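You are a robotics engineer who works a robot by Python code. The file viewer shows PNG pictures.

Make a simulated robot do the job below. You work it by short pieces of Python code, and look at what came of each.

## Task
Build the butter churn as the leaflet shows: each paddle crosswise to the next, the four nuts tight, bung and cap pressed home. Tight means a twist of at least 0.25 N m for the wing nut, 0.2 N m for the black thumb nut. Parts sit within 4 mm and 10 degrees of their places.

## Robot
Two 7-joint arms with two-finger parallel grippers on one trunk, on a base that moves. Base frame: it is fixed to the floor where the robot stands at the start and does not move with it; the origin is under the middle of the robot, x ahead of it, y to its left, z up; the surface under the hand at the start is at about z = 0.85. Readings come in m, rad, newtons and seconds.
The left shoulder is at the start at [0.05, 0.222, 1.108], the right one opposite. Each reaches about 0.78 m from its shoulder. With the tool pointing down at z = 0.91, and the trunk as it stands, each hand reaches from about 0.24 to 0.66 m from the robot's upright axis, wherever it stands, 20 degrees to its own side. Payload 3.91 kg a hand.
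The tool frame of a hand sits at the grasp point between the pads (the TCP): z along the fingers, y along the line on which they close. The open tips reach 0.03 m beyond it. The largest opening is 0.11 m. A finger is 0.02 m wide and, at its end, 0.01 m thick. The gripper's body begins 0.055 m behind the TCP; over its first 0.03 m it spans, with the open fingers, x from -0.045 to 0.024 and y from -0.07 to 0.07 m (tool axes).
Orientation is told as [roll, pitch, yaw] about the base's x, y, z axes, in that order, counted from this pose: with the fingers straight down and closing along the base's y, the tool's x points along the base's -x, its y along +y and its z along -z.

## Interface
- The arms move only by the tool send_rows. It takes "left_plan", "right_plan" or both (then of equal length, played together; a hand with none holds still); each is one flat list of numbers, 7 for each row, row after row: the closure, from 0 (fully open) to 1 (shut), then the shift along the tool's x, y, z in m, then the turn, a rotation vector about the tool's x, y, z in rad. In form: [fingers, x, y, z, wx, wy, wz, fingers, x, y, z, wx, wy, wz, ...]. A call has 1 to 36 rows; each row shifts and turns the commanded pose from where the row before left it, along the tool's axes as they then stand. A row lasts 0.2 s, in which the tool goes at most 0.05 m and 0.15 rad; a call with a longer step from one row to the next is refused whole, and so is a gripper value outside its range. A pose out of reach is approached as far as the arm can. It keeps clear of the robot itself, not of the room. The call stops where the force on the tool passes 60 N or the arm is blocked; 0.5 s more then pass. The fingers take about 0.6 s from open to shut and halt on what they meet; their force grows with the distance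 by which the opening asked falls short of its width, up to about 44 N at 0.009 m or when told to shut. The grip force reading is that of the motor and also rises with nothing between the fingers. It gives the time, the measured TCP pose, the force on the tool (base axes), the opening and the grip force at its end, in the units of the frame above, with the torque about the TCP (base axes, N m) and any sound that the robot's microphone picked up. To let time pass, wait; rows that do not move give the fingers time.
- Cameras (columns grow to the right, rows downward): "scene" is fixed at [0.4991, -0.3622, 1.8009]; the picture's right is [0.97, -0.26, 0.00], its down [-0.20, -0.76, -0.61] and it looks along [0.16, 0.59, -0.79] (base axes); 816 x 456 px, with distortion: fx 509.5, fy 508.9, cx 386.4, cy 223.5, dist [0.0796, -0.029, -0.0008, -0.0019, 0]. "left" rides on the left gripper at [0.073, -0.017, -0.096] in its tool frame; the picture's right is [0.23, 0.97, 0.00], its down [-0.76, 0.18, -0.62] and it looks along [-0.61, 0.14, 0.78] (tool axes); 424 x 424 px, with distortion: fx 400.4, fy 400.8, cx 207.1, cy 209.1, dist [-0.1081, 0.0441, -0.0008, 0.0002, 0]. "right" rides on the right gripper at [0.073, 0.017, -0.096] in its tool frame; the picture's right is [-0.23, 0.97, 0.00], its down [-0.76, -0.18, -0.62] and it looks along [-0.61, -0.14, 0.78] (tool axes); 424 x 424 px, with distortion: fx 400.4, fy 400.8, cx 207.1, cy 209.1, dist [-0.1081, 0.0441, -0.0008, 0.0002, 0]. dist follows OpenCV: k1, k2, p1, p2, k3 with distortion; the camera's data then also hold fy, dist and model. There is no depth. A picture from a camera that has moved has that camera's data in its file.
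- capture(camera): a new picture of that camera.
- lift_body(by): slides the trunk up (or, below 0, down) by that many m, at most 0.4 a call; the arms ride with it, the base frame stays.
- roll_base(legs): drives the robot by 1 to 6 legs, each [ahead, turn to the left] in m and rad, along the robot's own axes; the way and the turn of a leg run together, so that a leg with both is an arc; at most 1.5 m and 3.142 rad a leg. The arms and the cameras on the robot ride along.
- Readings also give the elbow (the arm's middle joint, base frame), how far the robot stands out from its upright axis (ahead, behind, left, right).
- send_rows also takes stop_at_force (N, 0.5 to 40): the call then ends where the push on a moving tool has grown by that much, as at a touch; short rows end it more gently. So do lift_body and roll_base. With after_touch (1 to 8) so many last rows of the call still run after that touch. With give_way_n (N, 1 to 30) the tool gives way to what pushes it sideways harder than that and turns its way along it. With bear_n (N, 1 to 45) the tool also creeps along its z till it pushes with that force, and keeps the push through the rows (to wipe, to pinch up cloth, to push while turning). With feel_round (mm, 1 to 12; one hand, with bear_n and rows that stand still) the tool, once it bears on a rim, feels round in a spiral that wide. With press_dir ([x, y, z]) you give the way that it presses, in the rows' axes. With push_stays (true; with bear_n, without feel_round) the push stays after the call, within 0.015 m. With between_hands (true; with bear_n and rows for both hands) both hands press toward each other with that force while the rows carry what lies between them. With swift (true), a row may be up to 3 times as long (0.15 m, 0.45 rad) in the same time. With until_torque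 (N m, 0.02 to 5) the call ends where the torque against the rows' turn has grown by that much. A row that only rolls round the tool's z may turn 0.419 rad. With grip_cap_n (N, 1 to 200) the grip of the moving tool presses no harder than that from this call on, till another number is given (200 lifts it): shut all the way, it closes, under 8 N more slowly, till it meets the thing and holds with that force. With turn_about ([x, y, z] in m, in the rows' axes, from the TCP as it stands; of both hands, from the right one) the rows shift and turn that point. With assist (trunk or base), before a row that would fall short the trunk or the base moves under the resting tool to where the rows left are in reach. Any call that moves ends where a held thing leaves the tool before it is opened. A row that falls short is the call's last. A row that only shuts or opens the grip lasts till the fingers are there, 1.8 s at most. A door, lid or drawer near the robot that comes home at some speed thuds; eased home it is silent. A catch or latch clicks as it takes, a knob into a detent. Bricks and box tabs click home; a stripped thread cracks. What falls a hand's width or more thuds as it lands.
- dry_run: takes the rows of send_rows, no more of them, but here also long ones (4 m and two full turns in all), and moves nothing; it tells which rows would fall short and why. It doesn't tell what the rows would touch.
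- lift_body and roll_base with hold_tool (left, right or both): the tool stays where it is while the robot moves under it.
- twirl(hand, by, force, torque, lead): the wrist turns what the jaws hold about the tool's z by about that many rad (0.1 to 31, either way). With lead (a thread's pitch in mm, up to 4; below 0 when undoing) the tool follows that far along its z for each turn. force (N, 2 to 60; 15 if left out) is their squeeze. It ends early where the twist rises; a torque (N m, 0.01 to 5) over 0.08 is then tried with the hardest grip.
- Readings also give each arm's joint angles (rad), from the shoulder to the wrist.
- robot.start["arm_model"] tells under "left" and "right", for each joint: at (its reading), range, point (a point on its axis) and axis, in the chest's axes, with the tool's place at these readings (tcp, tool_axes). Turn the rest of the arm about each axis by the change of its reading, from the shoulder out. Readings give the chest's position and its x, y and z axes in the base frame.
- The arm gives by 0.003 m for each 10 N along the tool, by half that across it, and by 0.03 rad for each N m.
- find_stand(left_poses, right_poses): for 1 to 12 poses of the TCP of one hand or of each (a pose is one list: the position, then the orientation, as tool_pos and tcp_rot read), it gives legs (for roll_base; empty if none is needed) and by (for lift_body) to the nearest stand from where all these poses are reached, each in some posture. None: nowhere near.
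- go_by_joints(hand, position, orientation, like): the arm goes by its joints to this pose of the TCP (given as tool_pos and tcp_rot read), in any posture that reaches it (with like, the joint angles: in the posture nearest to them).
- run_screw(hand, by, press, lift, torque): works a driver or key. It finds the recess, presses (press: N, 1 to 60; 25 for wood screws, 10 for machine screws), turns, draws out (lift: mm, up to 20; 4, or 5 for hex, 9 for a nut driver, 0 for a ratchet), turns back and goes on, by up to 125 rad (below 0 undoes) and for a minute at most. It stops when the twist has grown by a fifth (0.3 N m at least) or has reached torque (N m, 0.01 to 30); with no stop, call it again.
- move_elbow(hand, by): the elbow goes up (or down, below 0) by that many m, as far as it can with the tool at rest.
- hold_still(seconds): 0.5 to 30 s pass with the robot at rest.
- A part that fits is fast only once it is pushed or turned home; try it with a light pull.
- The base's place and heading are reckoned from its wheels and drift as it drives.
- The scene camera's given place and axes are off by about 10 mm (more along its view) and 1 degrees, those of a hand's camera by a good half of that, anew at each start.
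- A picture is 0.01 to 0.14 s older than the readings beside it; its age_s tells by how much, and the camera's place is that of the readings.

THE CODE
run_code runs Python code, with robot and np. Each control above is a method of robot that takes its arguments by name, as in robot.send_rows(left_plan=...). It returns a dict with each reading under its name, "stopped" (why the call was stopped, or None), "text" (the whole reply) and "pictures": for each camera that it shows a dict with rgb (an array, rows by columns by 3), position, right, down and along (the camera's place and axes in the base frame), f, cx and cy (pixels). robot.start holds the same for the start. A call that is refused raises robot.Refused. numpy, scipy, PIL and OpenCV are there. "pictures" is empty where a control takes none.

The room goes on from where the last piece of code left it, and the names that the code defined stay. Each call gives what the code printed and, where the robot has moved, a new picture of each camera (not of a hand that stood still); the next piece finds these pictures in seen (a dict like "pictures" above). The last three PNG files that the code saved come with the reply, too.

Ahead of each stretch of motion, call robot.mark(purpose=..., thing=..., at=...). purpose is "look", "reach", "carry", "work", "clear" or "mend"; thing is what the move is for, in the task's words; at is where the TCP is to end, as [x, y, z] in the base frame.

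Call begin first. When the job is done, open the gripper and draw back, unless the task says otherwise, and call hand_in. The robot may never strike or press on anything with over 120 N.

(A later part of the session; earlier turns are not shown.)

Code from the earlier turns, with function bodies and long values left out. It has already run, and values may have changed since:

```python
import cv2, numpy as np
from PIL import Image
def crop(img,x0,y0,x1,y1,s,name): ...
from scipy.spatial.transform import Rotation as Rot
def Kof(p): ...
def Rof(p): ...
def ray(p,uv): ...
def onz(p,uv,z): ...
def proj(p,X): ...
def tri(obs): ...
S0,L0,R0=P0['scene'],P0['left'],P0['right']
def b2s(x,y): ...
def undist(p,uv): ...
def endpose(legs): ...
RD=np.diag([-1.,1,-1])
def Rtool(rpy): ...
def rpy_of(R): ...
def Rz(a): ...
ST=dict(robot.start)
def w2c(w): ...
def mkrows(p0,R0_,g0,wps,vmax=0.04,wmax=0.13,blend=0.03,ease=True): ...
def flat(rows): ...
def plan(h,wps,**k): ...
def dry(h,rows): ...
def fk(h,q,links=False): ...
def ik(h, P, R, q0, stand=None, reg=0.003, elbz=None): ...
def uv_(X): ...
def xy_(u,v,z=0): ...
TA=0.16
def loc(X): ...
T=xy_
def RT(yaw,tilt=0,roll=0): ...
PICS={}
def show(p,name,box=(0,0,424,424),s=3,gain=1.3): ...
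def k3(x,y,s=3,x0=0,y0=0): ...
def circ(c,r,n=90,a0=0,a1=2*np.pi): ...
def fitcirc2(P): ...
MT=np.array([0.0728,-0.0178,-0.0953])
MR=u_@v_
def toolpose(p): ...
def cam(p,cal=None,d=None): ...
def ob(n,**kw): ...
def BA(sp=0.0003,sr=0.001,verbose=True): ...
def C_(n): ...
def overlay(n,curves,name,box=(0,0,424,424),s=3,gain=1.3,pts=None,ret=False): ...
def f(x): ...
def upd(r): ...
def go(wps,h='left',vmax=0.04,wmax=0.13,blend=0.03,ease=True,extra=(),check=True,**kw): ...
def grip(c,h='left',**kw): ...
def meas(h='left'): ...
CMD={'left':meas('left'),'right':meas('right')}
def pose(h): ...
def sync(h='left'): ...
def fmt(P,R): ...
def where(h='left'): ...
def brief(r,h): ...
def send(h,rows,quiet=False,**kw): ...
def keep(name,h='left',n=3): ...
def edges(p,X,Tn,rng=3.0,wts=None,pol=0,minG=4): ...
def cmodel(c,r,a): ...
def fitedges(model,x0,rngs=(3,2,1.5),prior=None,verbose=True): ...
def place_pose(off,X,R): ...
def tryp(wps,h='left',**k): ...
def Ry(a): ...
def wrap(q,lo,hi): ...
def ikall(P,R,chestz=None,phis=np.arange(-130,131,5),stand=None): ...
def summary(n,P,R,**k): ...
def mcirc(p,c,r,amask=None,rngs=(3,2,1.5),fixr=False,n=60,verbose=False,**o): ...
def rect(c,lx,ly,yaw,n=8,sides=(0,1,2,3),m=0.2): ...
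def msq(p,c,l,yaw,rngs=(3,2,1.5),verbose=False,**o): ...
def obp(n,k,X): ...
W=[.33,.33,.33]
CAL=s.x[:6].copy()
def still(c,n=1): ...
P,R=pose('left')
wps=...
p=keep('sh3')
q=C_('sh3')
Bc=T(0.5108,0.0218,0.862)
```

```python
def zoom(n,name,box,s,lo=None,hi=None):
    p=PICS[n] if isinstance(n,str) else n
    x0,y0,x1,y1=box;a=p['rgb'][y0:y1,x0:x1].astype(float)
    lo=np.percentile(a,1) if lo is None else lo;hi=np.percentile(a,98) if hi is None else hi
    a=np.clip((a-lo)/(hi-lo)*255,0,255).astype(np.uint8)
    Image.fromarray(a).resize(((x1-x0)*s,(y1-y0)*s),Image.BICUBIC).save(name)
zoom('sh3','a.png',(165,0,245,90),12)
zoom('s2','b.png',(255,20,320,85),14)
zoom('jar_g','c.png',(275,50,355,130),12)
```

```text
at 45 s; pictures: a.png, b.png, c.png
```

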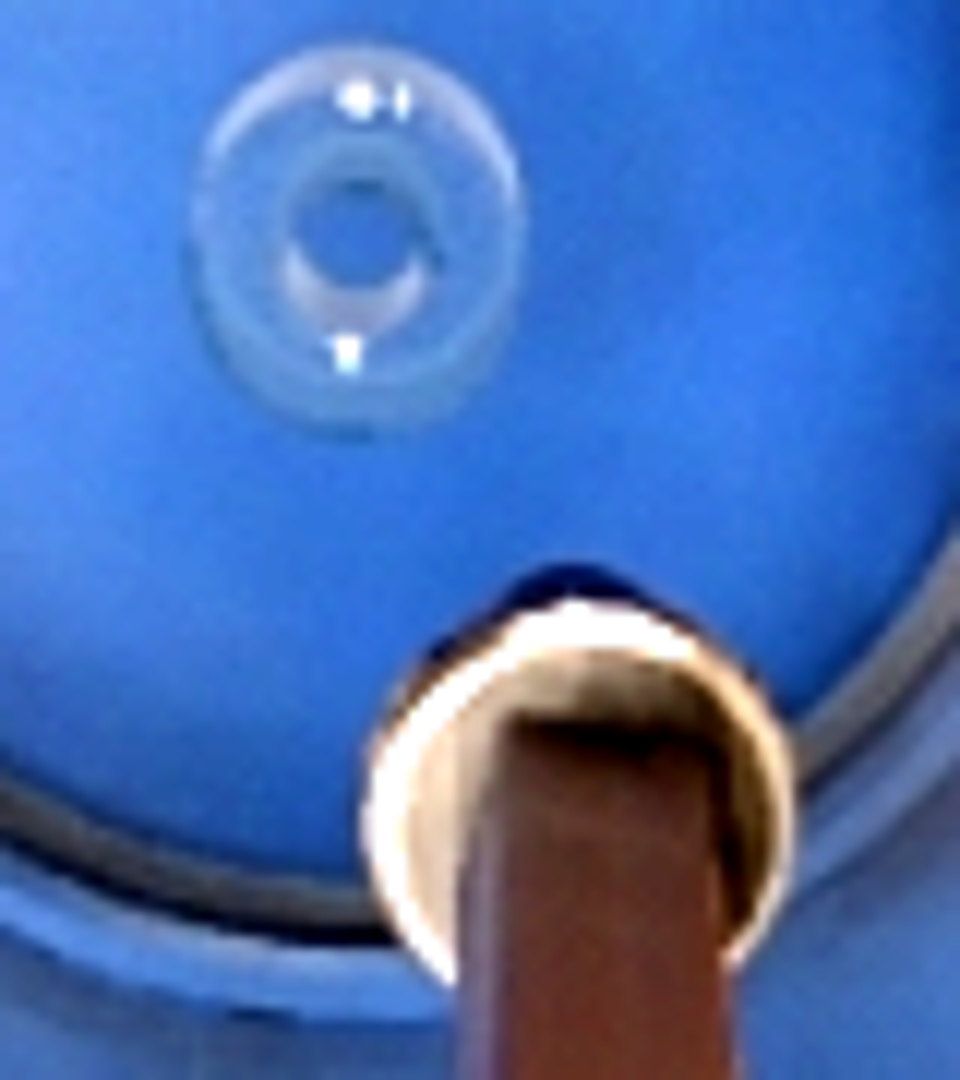

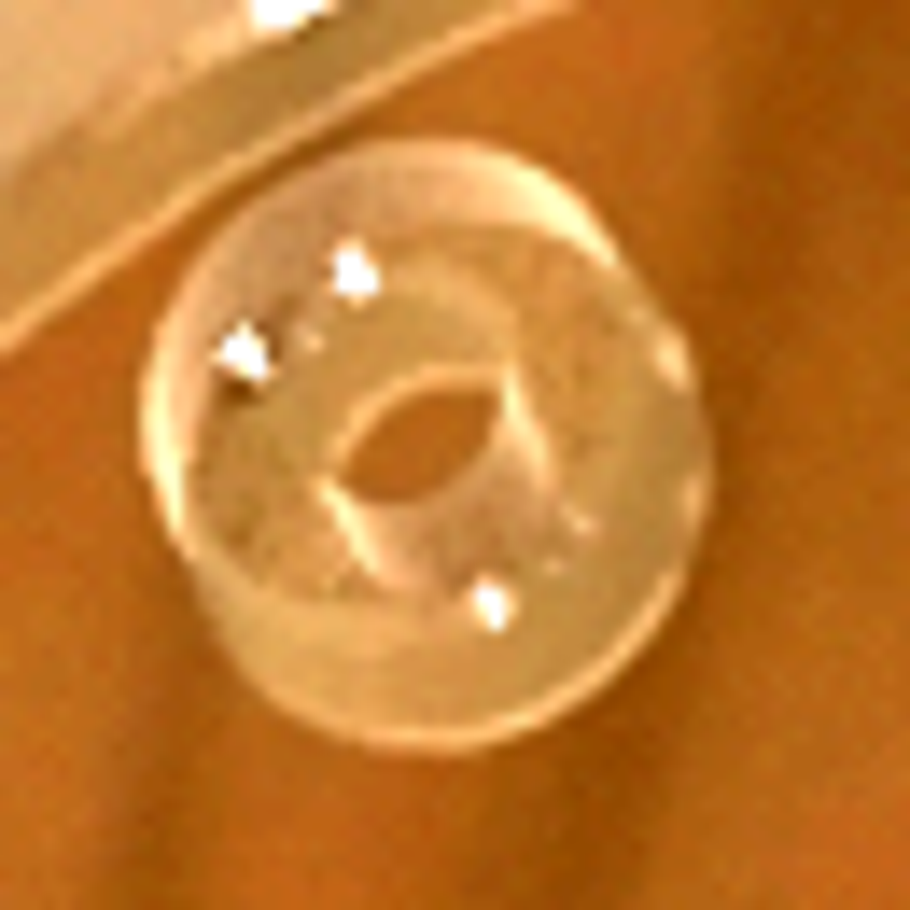

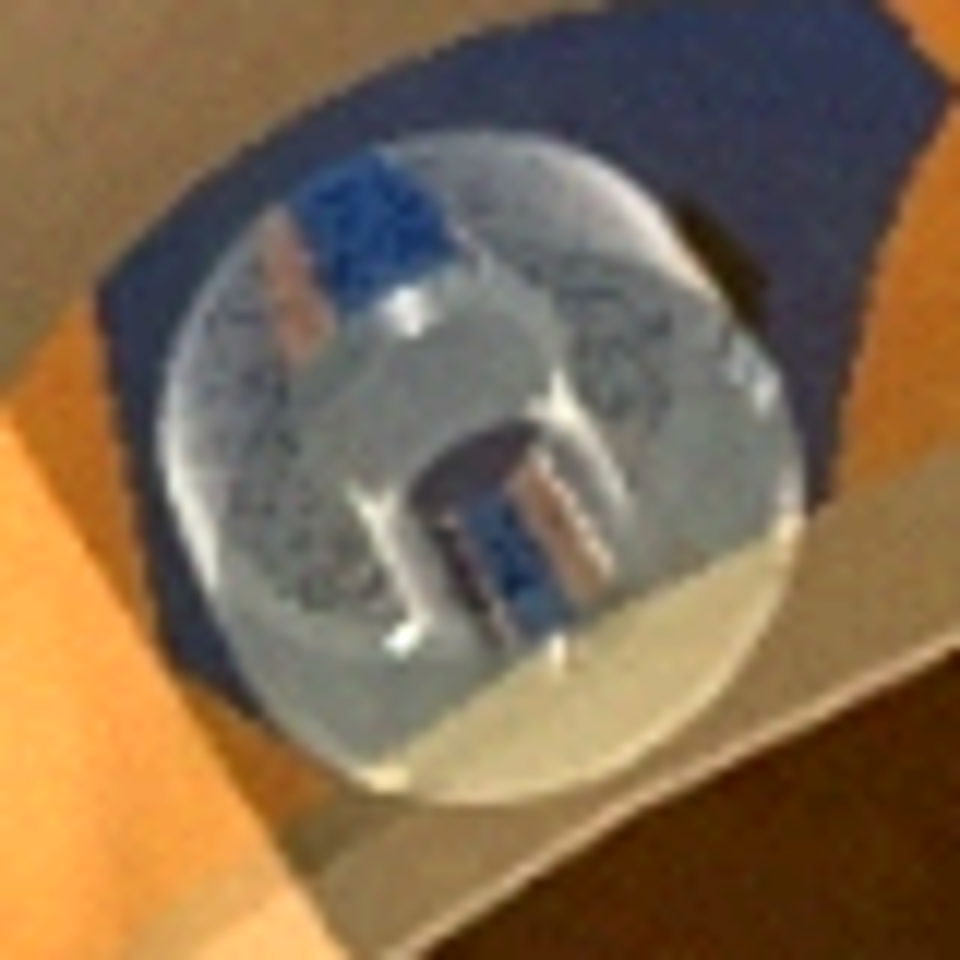

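```python
for z in [0.866,0.869,0.872]: print(z,uv_(onz(C_('s2'),k3(428,448,14,255,20),z)),uv_(onz(C_('jar_g'),k3(482,468,12,275,50),z)),uv_(onz(C_('s1'),k3(375,365,5,200,140),z)))
q=C_('sh3')
for z in [0.872,0.875,0.878]: print('boss',uv_(onz(q,k3(360,240,12,165,0),z)))
a=np.radians(np.arange(0,360,3));uv=proj(q,cmodel(Bc+[0,0,0.14],0.0578,a)[0]);k=(uv[:,1]>5)&((uv[:,0]<165)|(uv[:,0]>240))
x,pts=fitedges(lambda x:[(q,*cmodel([x[0],x[1],1.002],x[2],a[k]),dict(minG=1))],[Bc[0],Bc[1]+0.002,0.0578],rngs=(4,2,1.5));print('rim',uv_([x[0],x[1],1.002]),x[2])
def intool(q,uv,zt):
    d=q['tR'].T@ray(q,uv)[0];o=q['tR'].T@(q['position']-q['tP']);return o+d*(zt-o[2])/d[2]
g=C_('sh2');col_t=g['tR'].T@(T(0.6122,0.5361,0.8808)-g['tP']);print('collar in tool',col_t,'seen',intool(q,k3(578,825,12,165,0),col_t[2]))
for zt in [0.146,0.15,0.154]: print('pin edge',intool(q,k3(570,563,12,165,0),zt))
```

```text
0.866 [0.8357 0.4843 0.866 ] [0.8345 0.4847 0.866 ] [0.8388 0.4854 0.866 ]
0.869 [0.8349 0.4836 0.869 ] [0.8334 0.4837 0.869 ] [0.8365 0.4844 0.869 ]
0.872 [0.8342 0.4829 0.872 ] [0.8323 0.4827 0.872 ] [0.8341 0.4834 0.872 ]
boss [0.5094 0.0225 0.872 ]
boss [0.5093 0.0232 0.875 ]
boss [0.5093 0.0239 0.878 ]
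   fit n=65 med|e|=0.24
rim [0.5098 0.0233 1.002 ] 0.05779894903936633
collar in tool [-0.0037 -0.0004  0.1318] seen [-0.0042 -0.0007  0.1318]
pin edge [ 0.0034 -0.0027  0.146 ]
pin edge [ 0.0023 -0.0024  0.15  ]
pin edge [ 0.0012 -0.0021  0.154 ]
at 45 s; pictures: none, as the robot has not moved
```

```python
JC=T(0.5096,0.0232,0)
tip_t=np.array([-0.0042,-0.0007,0.154])
sync()
Rs=RT(-89.3)
Pt=place_pose(tip_t,JC+[0,0,0.892],Rs)
r=go([(Pt+[0,0,0.11],Rs,1),(Pt,Rs,1,0.03)],extra=still(1,2))
p=keep('sh4');q=C_('sh4')
Pm,Rm=meas();print('tip',uv_(Pm+Rm@tip_t),uv_(q['tP']+q['tR']@tip_t))
overlay('sh4',[circ(JC+[0,0,0.872],0.0638),circ(JC+[0,0,0.867],0.012,30),circ(JC+[0,0,0.882],0.012,30)],'a.png',box=(90,0,350,200),s=5,gain=1.5)
```

```text
t=46.4 left F [ 0.4 -0.4 -0.3] T [0.   0.03 0.03] w 0.0092 gf 44.3 elb [0.55 0.3  1.34] q [-0.955, 2.475, 0.756, 1.618, 2.056, -1.194, 0.215] chest z 1.2084 stopped: None
   cmd  [0.5102 0.0274 1.046 ] roll 0.00 tilt -0.00 yaw -89.30
   read [0.5094 0.029  1.0487] roll 0.40 tilt -0.06 yaw -89.32
   cam  [0.5092 0.0285 1.0484] roll 0.26 tilt 0.05 yaw -89.41
tip [0.5095 0.0246 0.8946] [0.5092 0.0242 0.8944]
at 46 s; pictures: scene, left, a.png
```

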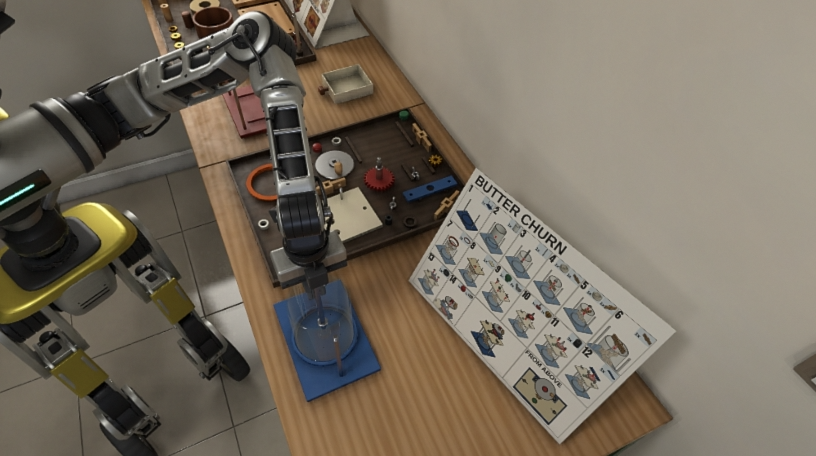

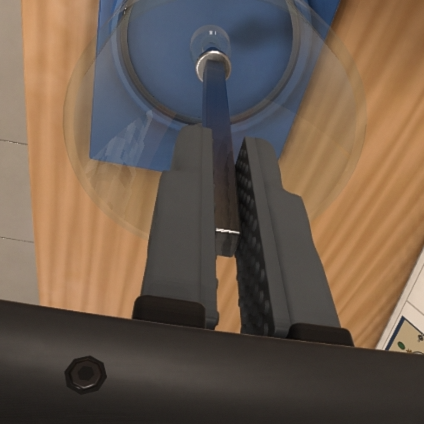

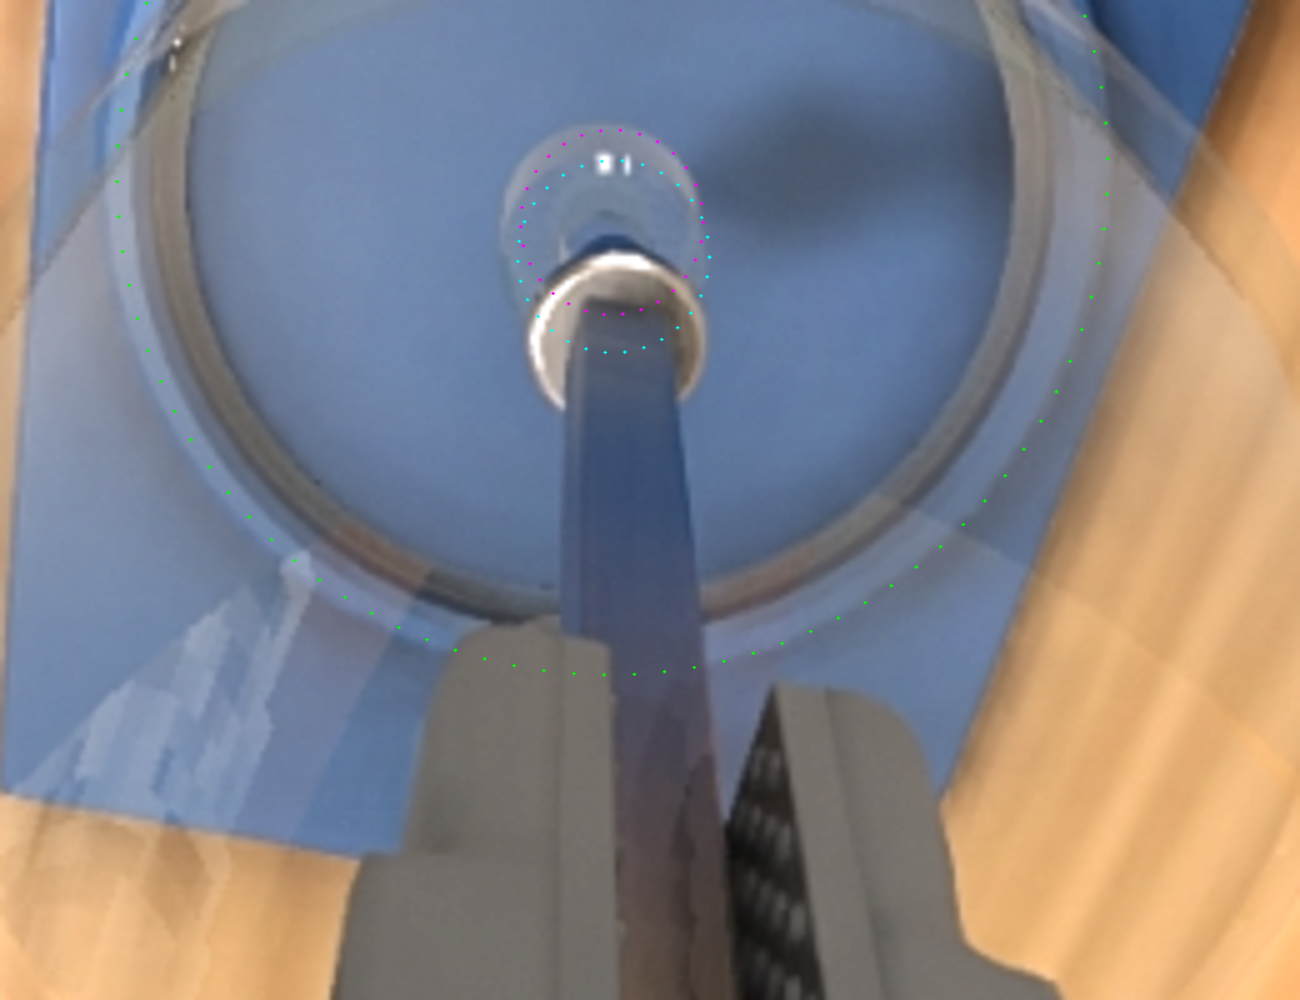

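```python
c,r_,pts=mcirc(q,JC+T(-0.001,0,0.867),0.013,amask=lambda uv,a:uv[:,1]<45,minG=1);print('boss',uv_(c),r_)
c2,r2,pts=mcirc(q,JC+[0,0,0.872],0.0638,amask=lambda uv,a:(uv[:,1]>30)&(uv[:,1]<120),minG=1,n=120);print('ring',uv_(c2),r2)
c3,r3,pts=mcirc(q,JC+[0,0,1.002],0.0578,amask=lambda uv,a:(uv[:,1]>30)&((uv[:,0]<150)|(uv[:,0]>300)),minG=1,n=120,rngs=(4,2,1.5));print('rim',uv_(c3),r3)
tip=q['tP']+q['tR']@tip_t
d=(c+c2)/2-tip;d[2]=0;print(uv_(d))
P,R=pose('left')
r=go([(P+d+[0,0,-0.006],R,1,0.004),(P+d+[0,0,-0.032],R,1,0.003)],stop_at_force=3,blend=0)
Pm,Rm=meas();print('tip',uv_(Pm+Rm@tip_t))
p=keep('sh5');zoom(p,'a.png',(160,10,270,120),9)
```

```text
boss [0.5082 0.0225 0.867 ] 0.013159488898310447
ring [0.5102 0.024  0.872 ] 0.06279159491149305
rim [0.5088 0.023  1.002 ] 0.057631405452831574
[ 0.     -0.0009  0.    ]
t=49.2 left F [-0.1 -0.8  0.8] T [-0.02  0.    0.  ] w 0.0092 gf 44.0 elb [0.55 0.29 1.33] q [-1.0, 2.482, 0.74, 1.621, 2.03, -1.138, 0.229] chest z 1.2084 stopped: stopped in row 11 (left hand): the force on the tool changed by as much as was asked; the commanded pose now lies on the row's line, as far along as the tool got
    stopped in row 11 (left hand): the force on the tool changed by as much as was asked; the commanded pose now lies on the row's line, as far along as the tool got
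   cmd  [0.5092 0.0285 1.0238] roll 0.33 tilt 0.07 yaw -89.35
   read [0.5099 0.0285 1.0242] roll 0.40 tilt 0.06 yaw -89.32
   cam  [0.5085 0.0285 1.0235] roll 0.26 tilt 0.08 yaw -89.38
tip [0.5094 0.0241 0.8698]
at 49 s; pictures: scene, left, a.png
```

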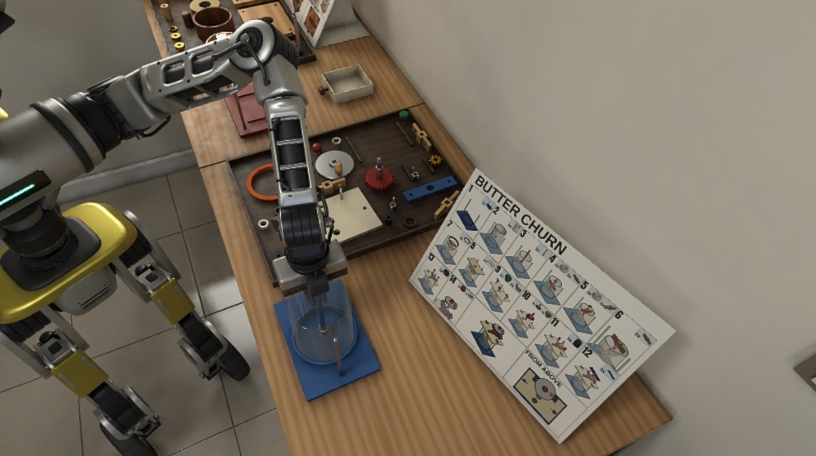

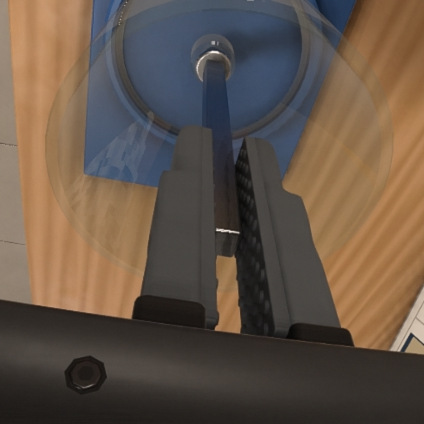

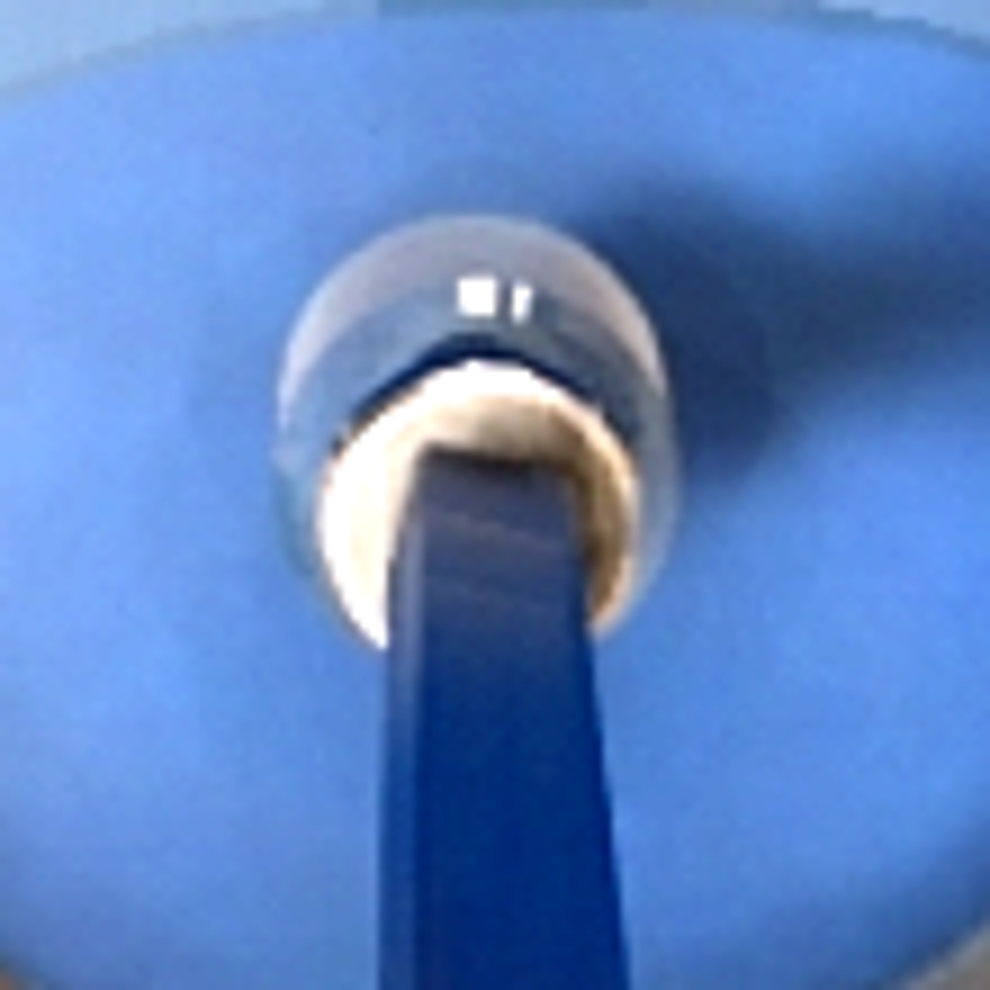

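```python
robot.mark(purpose='clear',thing='shaft',at=list(T(0.51,0.03,1.09)))
r=send('left',[[w2c(0.03),0,0,0.0005,0,0,0],[w2c(0.03),0,0,0,0,0,0]])
p=keep('sh6');q=C_('sh6')
zoom(p,'a.png',(150,20,300,290),4)
s1=C_('s1')
for z in [0.868,0.876]: print('lid',z,[uv_(onz(s1,k3(*a),z)) for a in [(538,296),(547,5),(120,275),(73,2)]])
print('stud',uv_(onz(s1,k3(480,128),0.876)))
print('hub',[uv_(onz(s1,k3(*a),0.8815)) for a in [(613,47),(696,53),(688,134),(608,127)]],'blade end',[uv_(onz(s1,k3(*a),0.8815)) for a in [(620,251),(648,253)]])
zoom('s1','b.png',(130,0,280,120),8)
zoom('sh0','c.png',(0,0,130,140),8)
```

```text
t=49.9 left F [-0.2  0.3  0.7] T [-0.02 -0.02 -0.02] w 0.0305 gf 0.1 elb [0.55 0.29 1.33] q [-1.002, 2.482, 0.738, 1.623, 2.028, -1.136, 0.229] chest z 1.2084 stopped: None
lid 0.868 [array([0.7147, 0.3611, 0.868 ]), array([0.6292, 0.3546, 0.868 ]), array([0.725 , 0.2289, 0.868 ]), array([0.6448, 0.2231, 0.868 ])]
lid 0.876 [array([0.7112, 0.3612, 0.876 ]), array([0.6276, 0.3548, 0.876 ]), array([0.7213, 0.2319, 0.876 ]), array([0.6429, 0.2263, 0.876 ])]
stud [0.6628 0.3395 0.876 ]
hub [array([0.6346, 0.3738, 0.8815]), array([0.6329, 0.3962, 0.8815]), array([0.6546, 0.3978, 0.8815]), array([0.6559, 0.3754, 0.8815])] blade end [array([0.6913, 0.3839, 0.8815]), array([0.6907, 0.3922, 0.8815])]
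at 50 s; pictures: scene, left, a.png, b.png, c.png
```

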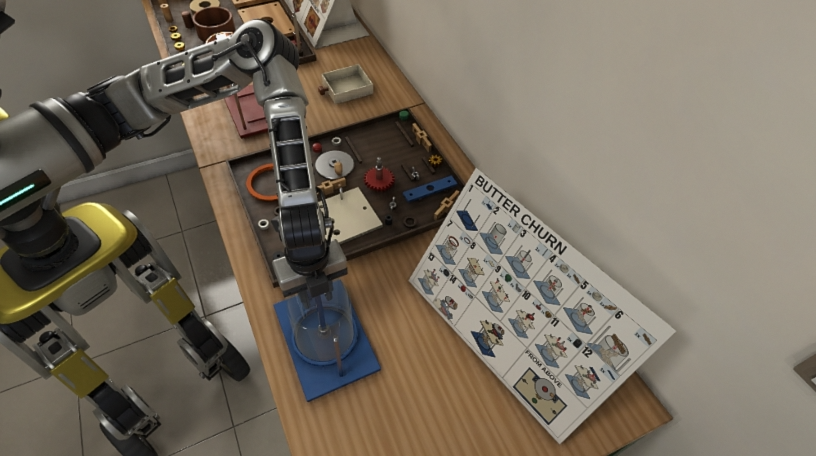

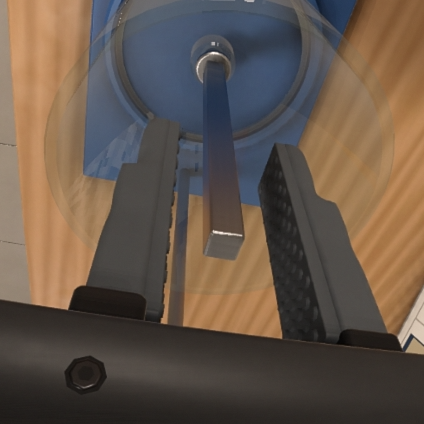

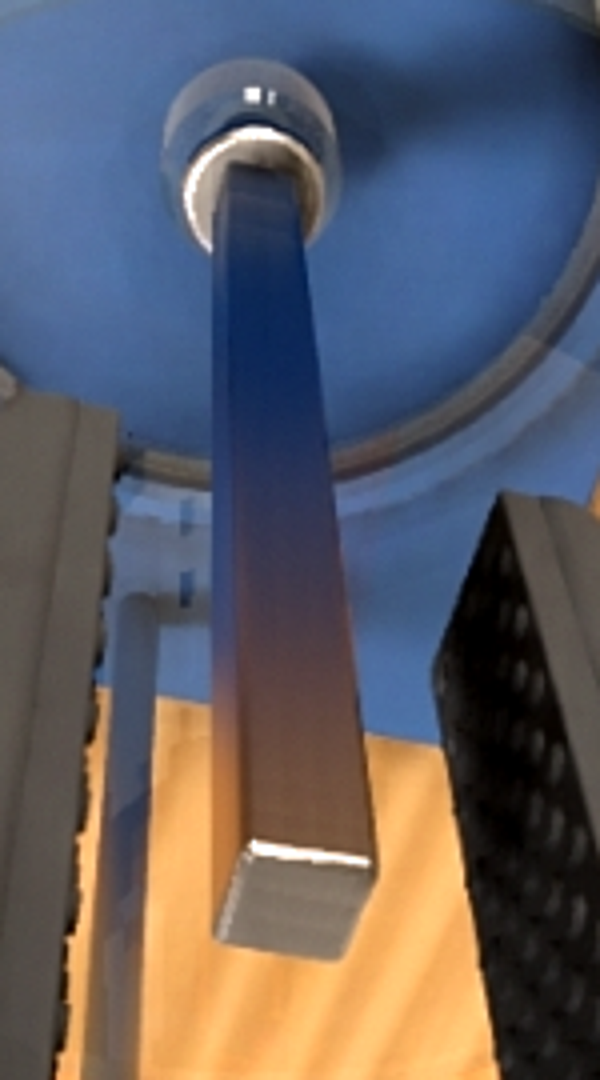

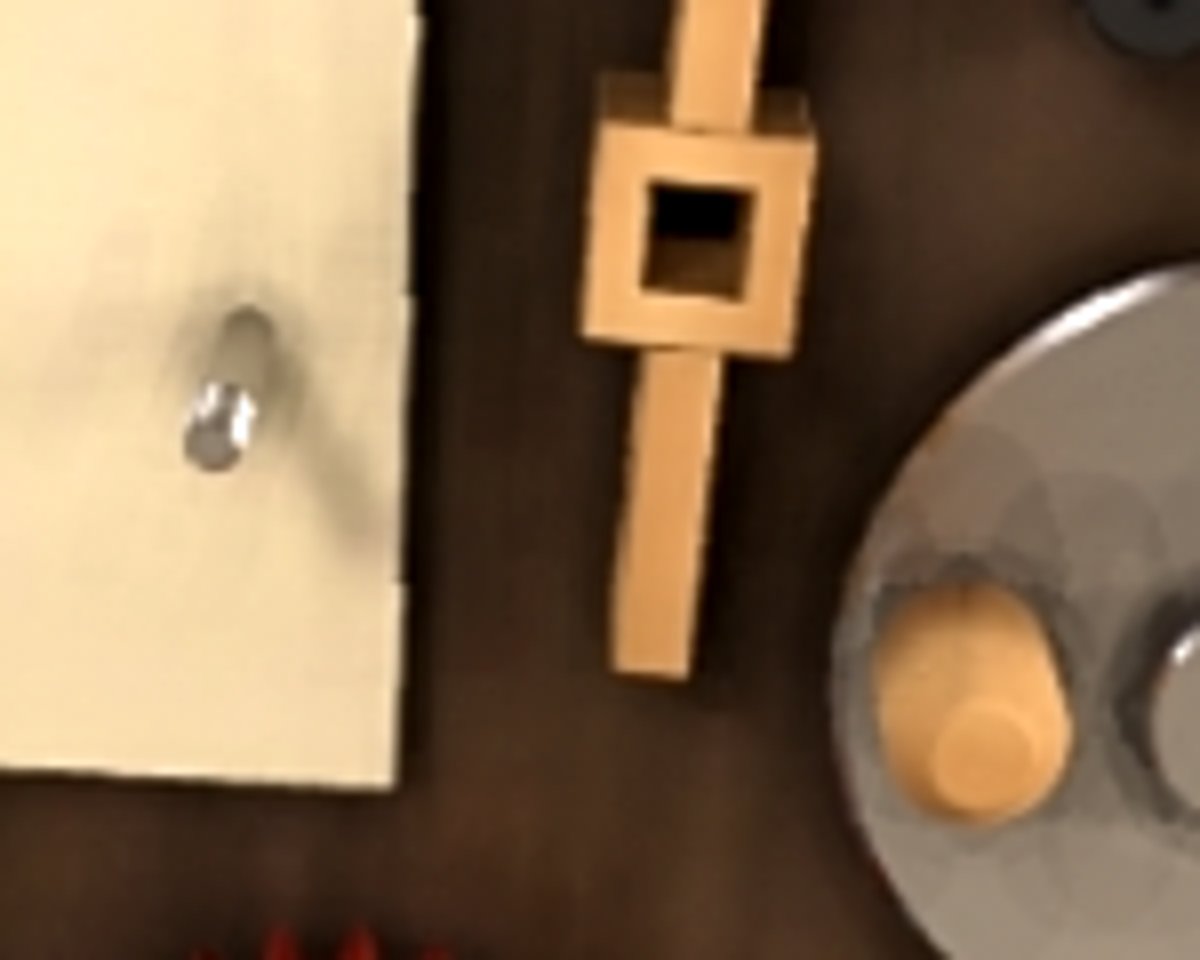

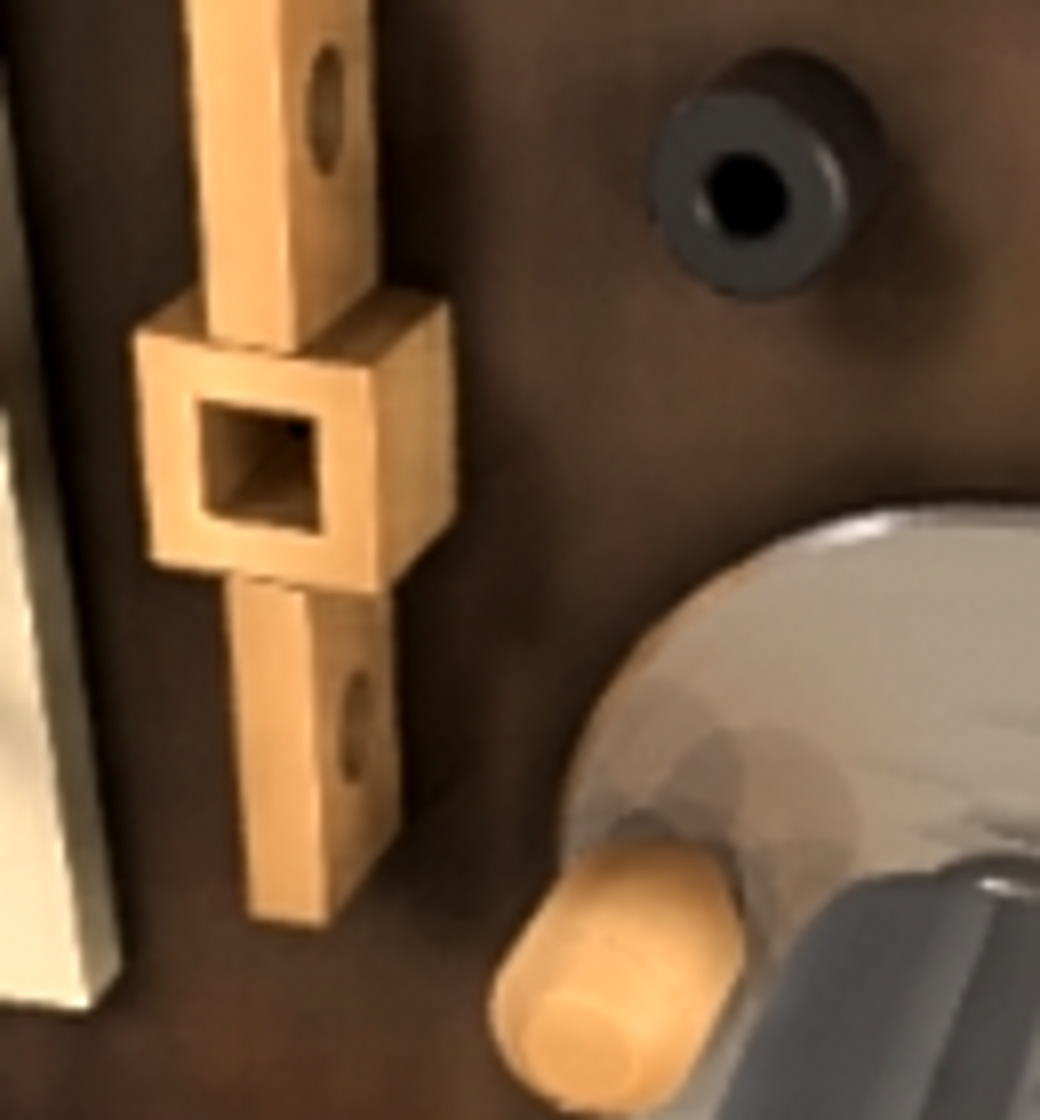

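```python
P,R=pose('left')
PD1=T(0.6442,0.3858,0)
robot.mark(purpose='reach',thing='first paddle',at=list(PD1+[0,0,0.893]))
c0=w2c(0.031)
wps=[(P+[0,0,0.07],R,c0),(T(0.57,0.20,1.12),RT(-55),c0),(T(0.635,0.37,1.02),RT(0),c0),(PD1+[0,0,0.935],RT(3.5),c0,0.03)]
r=go(wps,extra=still(c0,1))
p=keep('p1a');q=C_('p1a')
c,l,yw,pts=msq(q,PD1+[0,0,0.8815],0.011,TA+0.06,rngs=(5,2,1.5),wts=W,pol=1);print('hole',uv_(c),l,np.degrees(yw-TA))
overlay('p1a',[rect(c,0.022,0.022,yw,m=0)[0],rect(c,0.094,0.008,yw,m=0,n=20)[0]],'a.png',pts=pts)
```

```text
t=54.0 left F [ 0.2 -0.2 -0.9] T [0.01 0.04 0.  ] w 0.0305 gf 0.1 elb [0.48 0.62 1.1 ] q [-0.846, 0.953, 0.923, 1.983, 1.197, -1.705, 1.079] chest z 1.2089 stopped: None
   cmd  [0.6442 0.3858 0.935 ] roll 0.00 tilt -0.00 yaw 3.50
   read [0.6435 0.384  0.9353] roll -0.06 tilt 0.11 yaw 3.38
   cam  [0.6424 0.3836 0.9355] roll 0.12 tilt 0.22 yaw 3.44
hole [0.6438 0.3871 0.8815] 0.011176055961602921 2.4293915955574215
at 54 s; pictures: scene, left, a.png
```

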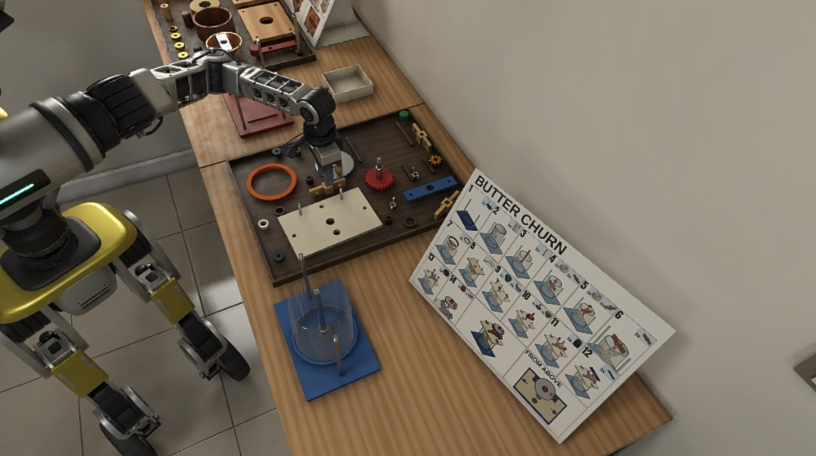

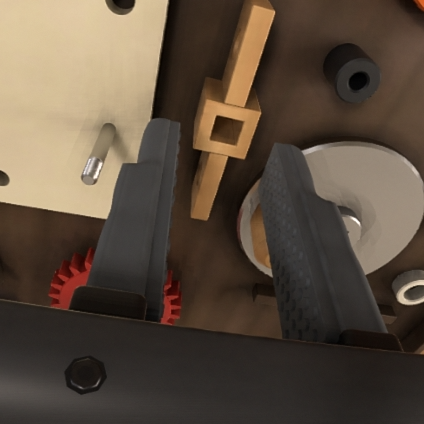

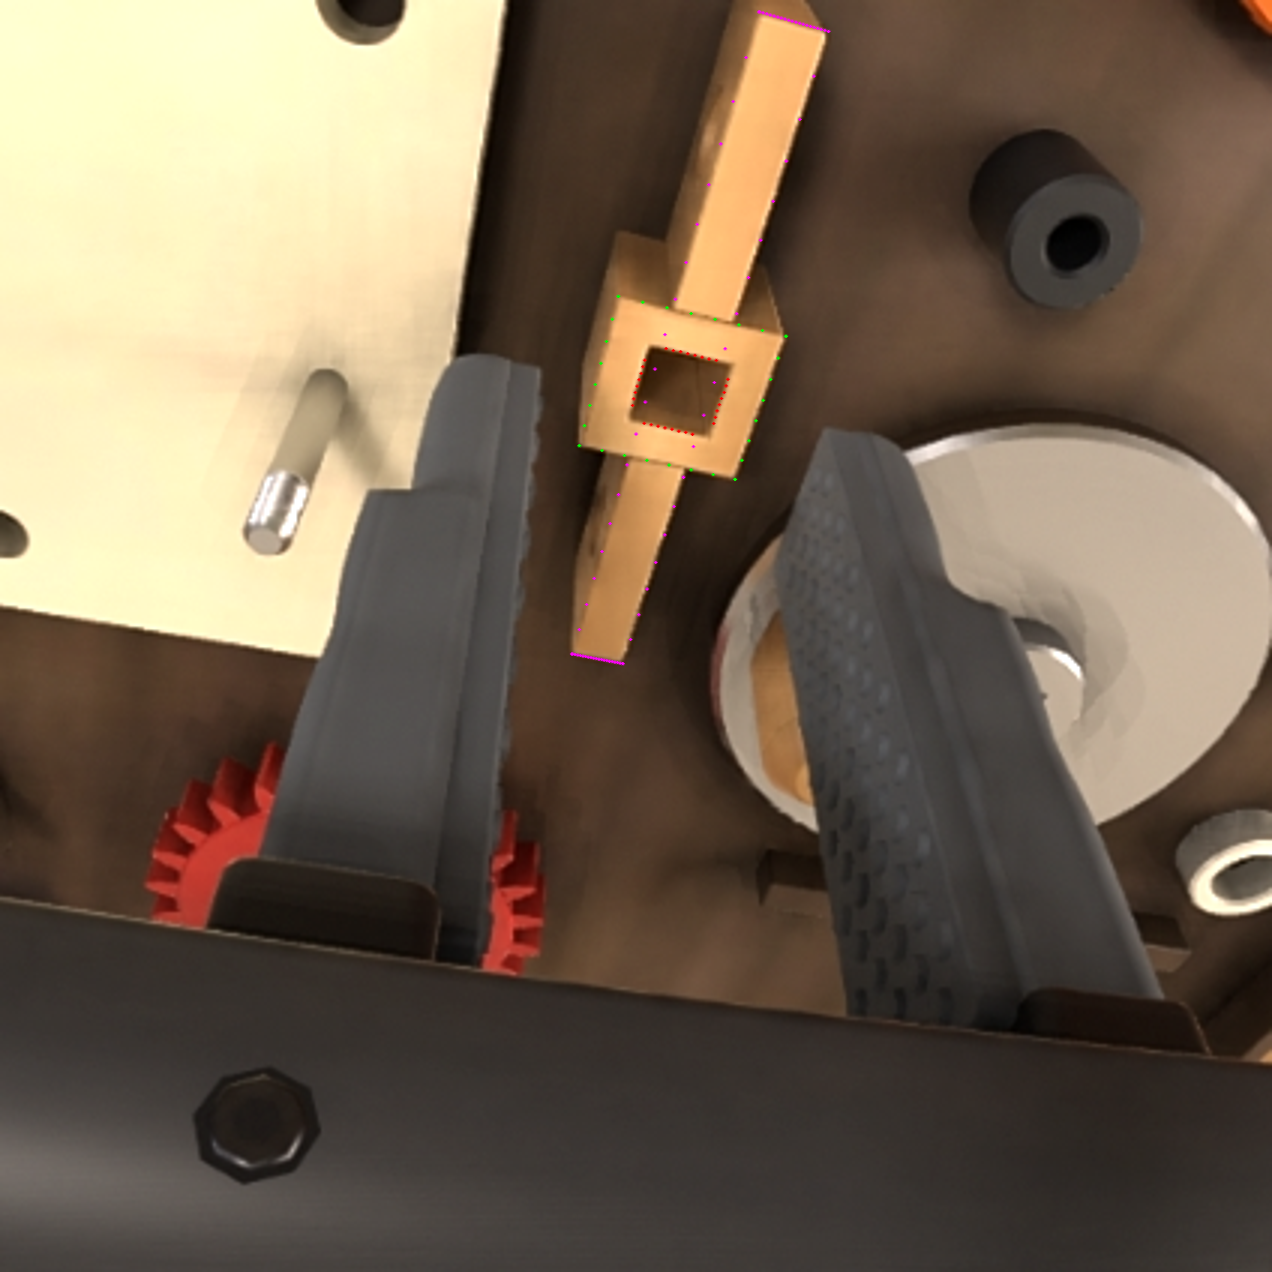

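```python
def height(p,foot,top,z0):
    F=onz(p,foot,z0);f=lambda z:np.linalg.norm(proj(p,[F[0],F[1],z])-top)
    zs=np.arange(z0,1.2,0.002);z=zs[np.argmin([f(z) for z in zs])];return uv_(F),z
print(height(S0,k3(735,385),k3(698,255),0.862),height(S0,k3(855,355),k3(827,220),0.862),height(S0,k3(688,285),k3(652,152),0.862),height(S0,k3(803,255),k3(775,122),0.862))
o=min(ikall(*meas(),phis=np.arange(-130,131,1)),key=lambda x:np.linalg.norm(x[3]-ST['left_joint angles']));print(o[:3])
for x in ikall(PD1+[0,0,0.893],RT(3),phis=[o[0]-5,o[0],o[0]+5]):
    if x[1]==o[1] and x[2]==o[2]: print(x[0],x[3],uv_(x[5]))
```

```text
(array([0.5187, 0.6817, 0.862 ]), np.float64(1.0020000000000002)) (array([0.629, 0.678, 0.862]), np.float64(1.008)) (array([0.5149, 0.8363, 0.862 ]), np.float64(1.0020000000000002)) (array([0.6273, 0.8377, 0.862 ]), np.float64(1.004))
(np.int64(108), 0, 0)
103 [-0.8722  0.953   0.805   1.9261  1.1566 -1.557   1.0605] [0.4751 0.6196 1.095 ]
108 [-0.7879  0.9037  0.7889  1.9261  1.1077 -1.6228  1.0297] [0.4682 0.6147 1.0769]
113 [-0.7098  0.8537  0.7801  1.9261  1.0565 -1.687   0.9954] [0.4614 0.6081 1.0593]
at 54 s; pictures: none, as the robot has not moved
```

```python
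def relgo(q,X,z=None):
    """commanded position that brings the TCP from its place in picture q to X"""
    return CMD['left'][0]+(np.array(X)-q['tP'])
Pt=relgo(q,[c[0],c[1],0.8935])
r=go([(Pt+[0,0,0.025],RT(2.8),c0,0.012),(Pt,RT(2.8),c0,0.012)],extra=still(c0,1))
p=keep('p1b');q=C_('p1b')
c,l,yw,pts=msq(q,c,0.011,yw,rngs=(5,2,1.5),wts=W,pol=1);print('hole',uv_(c),l,np.degrees(yw-TA),'in tool',q['tR'].T@(c-q['tP']))
if abs((q['tR'].T@(c-q['tP']))[1])<0.003:
    r=grip(1.0);p=keep('p1c');show(p,'a.png')
```

```text
t=55.3 left F [ 0.7 -0.5 -0.2] T [ 0.01  0.03 -0.01] w 0.0305 gf 0.0 elb [0.47 0.62 1.08] q [-0.838, 0.923, 0.81, 1.925, 1.133, -1.59, 1.033] chest z 1.2089 stopped: None
   cmd  [0.6456 0.3893 0.893 ] roll 0.00 tilt -0.00 yaw 2.80
   read [0.6459 0.3893 0.8931] roll -0.06 tilt 0.17 yaw 2.86
   cam  [0.6437 0.3884 0.8937] roll -0.04 tilt 0.24 yaw 2.99
hole [0.6434 0.3863 0.8815] 0.011196275874817757 3.226322329697669 in tool [ 0.0004 -0.002   0.0122]
t=55.9 left F [-1.   0.2  0.6] T [-0.01 -0.04  0.  ] w 0.0212 gf 44.2 elb [0.47 0.62 1.08] q [-0.838, 0.923, 0.81, 1.925, 1.133, -1.59, 1.033] chest z 1.2089 stopped: None
at 56 s; pictures: scene, left, a.png
```

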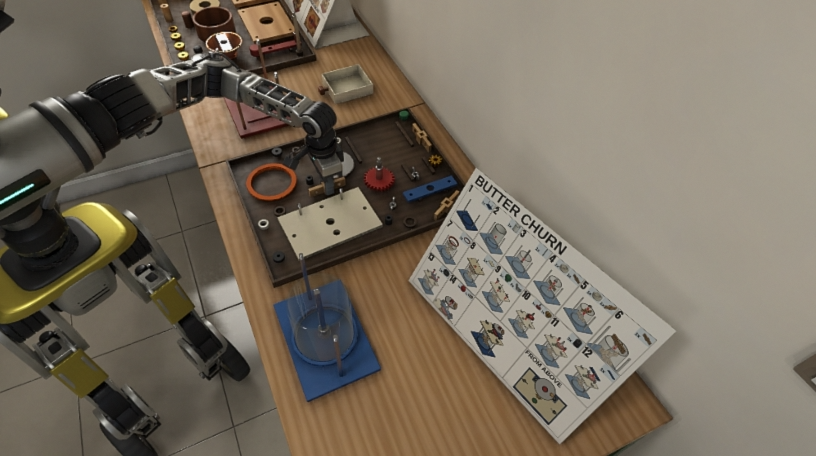

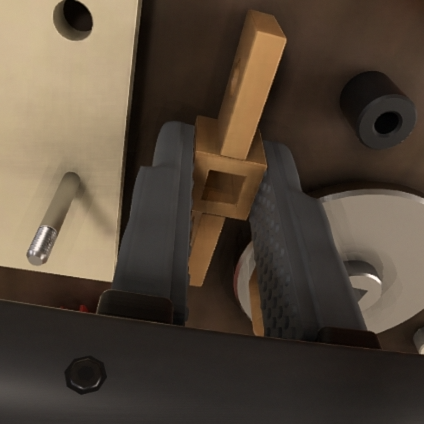

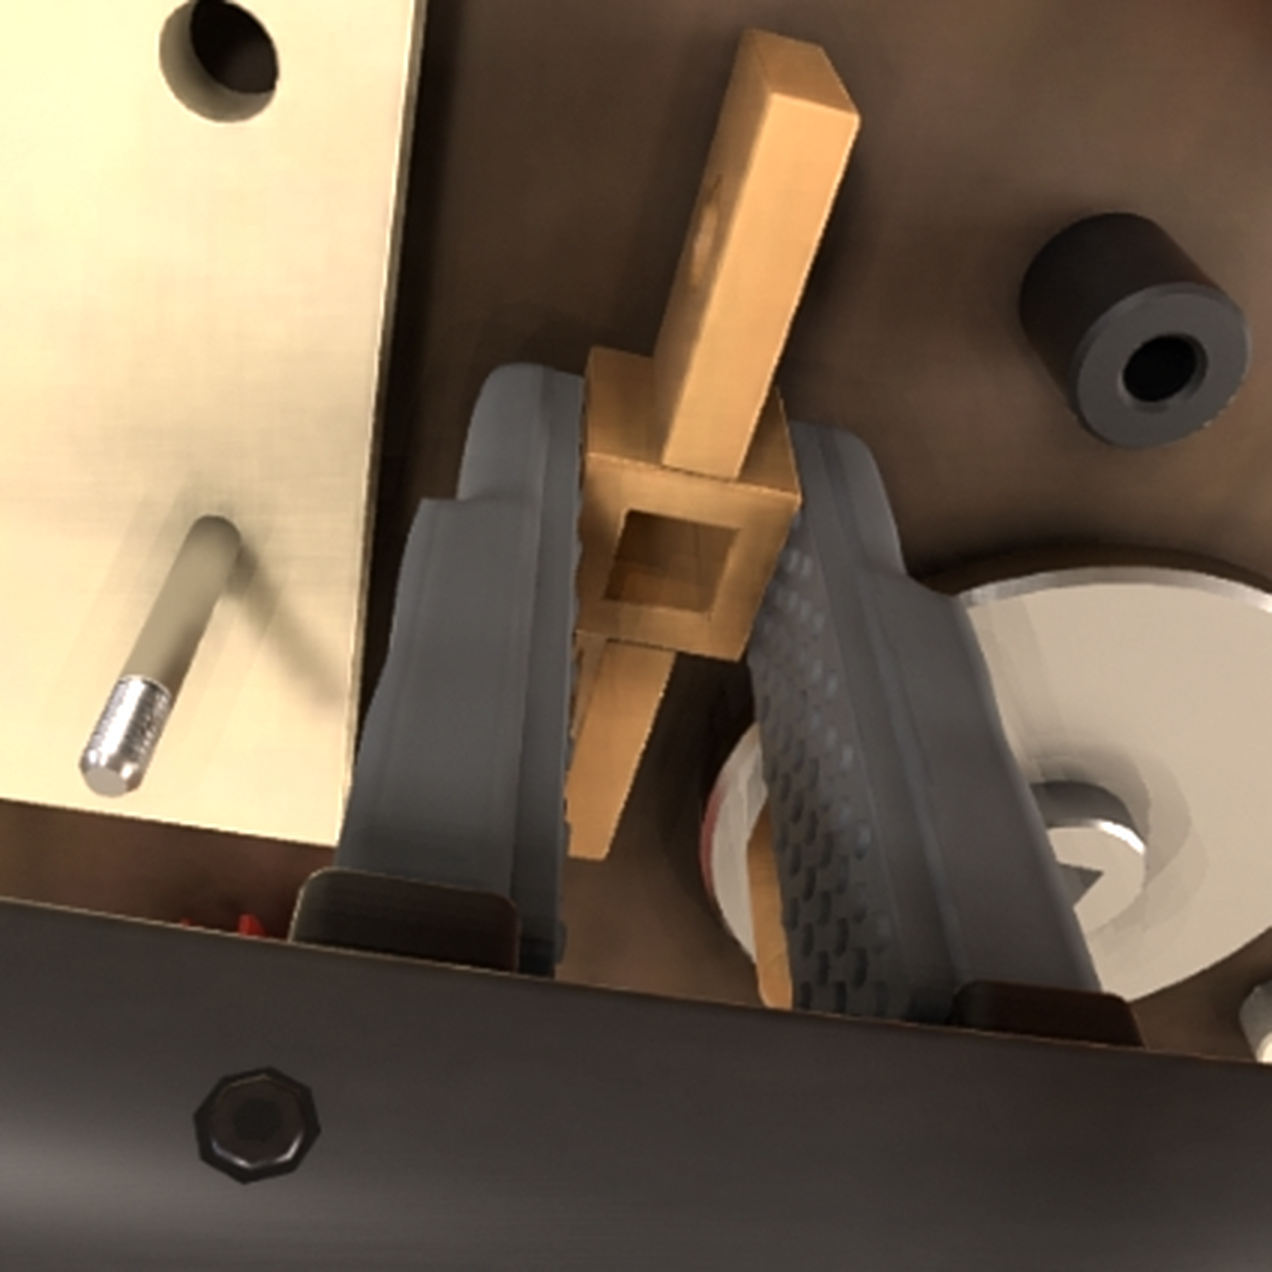

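```python
def H_(n):
    """camera in the hand frame: X forward, Y left, Z up, origin TCP"""
    p=PICS[n] if isinstance(n,str) else n
    q=dict(p);Rc=RD@Rot.from_rotvec(CAL[3:]).as_matrix()@MR
    q['position']=RD@(MT+CAL[:3]);q['right'],q['down'],q['along']=Rc.T;q['tP'],q['tR']=np.zeros(3),RD
    return q
def h2w(P,R,X): return P+R@RD@np.array(X)
def w2h(P,R,X): return RD@R.T@(np.array(X)-P)
def fitpad(q,x0,yaw0=0,verbose=True):
    def m(x):
        c=x[:3];yw=x[3]*30
        return [(q,*rect(c,0.0112,0.0112,yw),dict(wts=W,pol=1,minG=1.5)),(q,*rect(c,0.022,0.022,yw,sides=(0,2),n=10,m=0.08),dict(minG=1.5)),
                (q,*rect(c+Rz(yw)@[-0.029,0,0],0.036,0.008,yw,sides=(1,2,3),n=8),dict(minG=1.5)),(q,*rect(c+Rz(yw)@[0.029,0,0],0.036,0.008,yw,sides=(0,1),n=8),dict(minG=1.5))]
    x,pts=fitedges(m,[*x0,yaw0/30],rngs=(6,3,2,1.5),verbose=verbose)
    return x[:3],x[3]*30,pts
h=H_('p1c');ph,pyaw,pts=fitpad(h,[0,0,-0.012]);print(ph,np.degrees(pyaw))
overlay(h,[rect(ph,0.022,0.022,pyaw,m=0)[0],rect(ph-[0,0,0.024],0.022,0.022,pyaw,m=0)[0],rect(ph-[0,0,0.024],0.094,0.008,pyaw,m=0)[0]],'a.png',box=(150,0,330,300),s=4,pts=pts,gain=1.6)
q=C_('sh6')
for z in [1.032,1.033,1.034]:
    c,l,yw,pts=msq(q,onz(q,k3(295,900,4,150,20),z),0.0095,TA+0.01,rngs=(3,2,1.5),minG=2);print('shaft top',uv_(c),l,np.degrees(yw-TA))
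P,R=pose('left')
robot.mark(purpose='carry',thing='first paddle',at=list(JC+[0,0,0.99]))
Rs=RT(-89.3)
wps=[(P+[0,0,0.06],R,1,0.025),(T(0.62,0.28,1.07),RT(-30),1),(T(0.545,0.08,1.12),RT(-80),1),(JC+T(0.010,0.006,1.105),Rs,1,0.015)]
tryp(wps+[(JC+[0,0,1.08],Rs,1),(JC+[0,0,0.985],Rs,1)])
```

```text
fit n=91 med|e|=0.20
[ 0.0005  0.0003 -0.0132] -0.5673742691373137
shaft top [0.5098 0.0243 1.032 ] 0.009779902949125561 -0.12874476353545303
shaft top [0.5095 0.0252 1.033 ] 0.009664706278358474 -0.02676321677206317
shaft top [0.5092 0.0262 1.034 ] 0.009523371406809115 -0.16305732365886053
22 every row is in reach
at 56 s; pictures: scene, a.png
```

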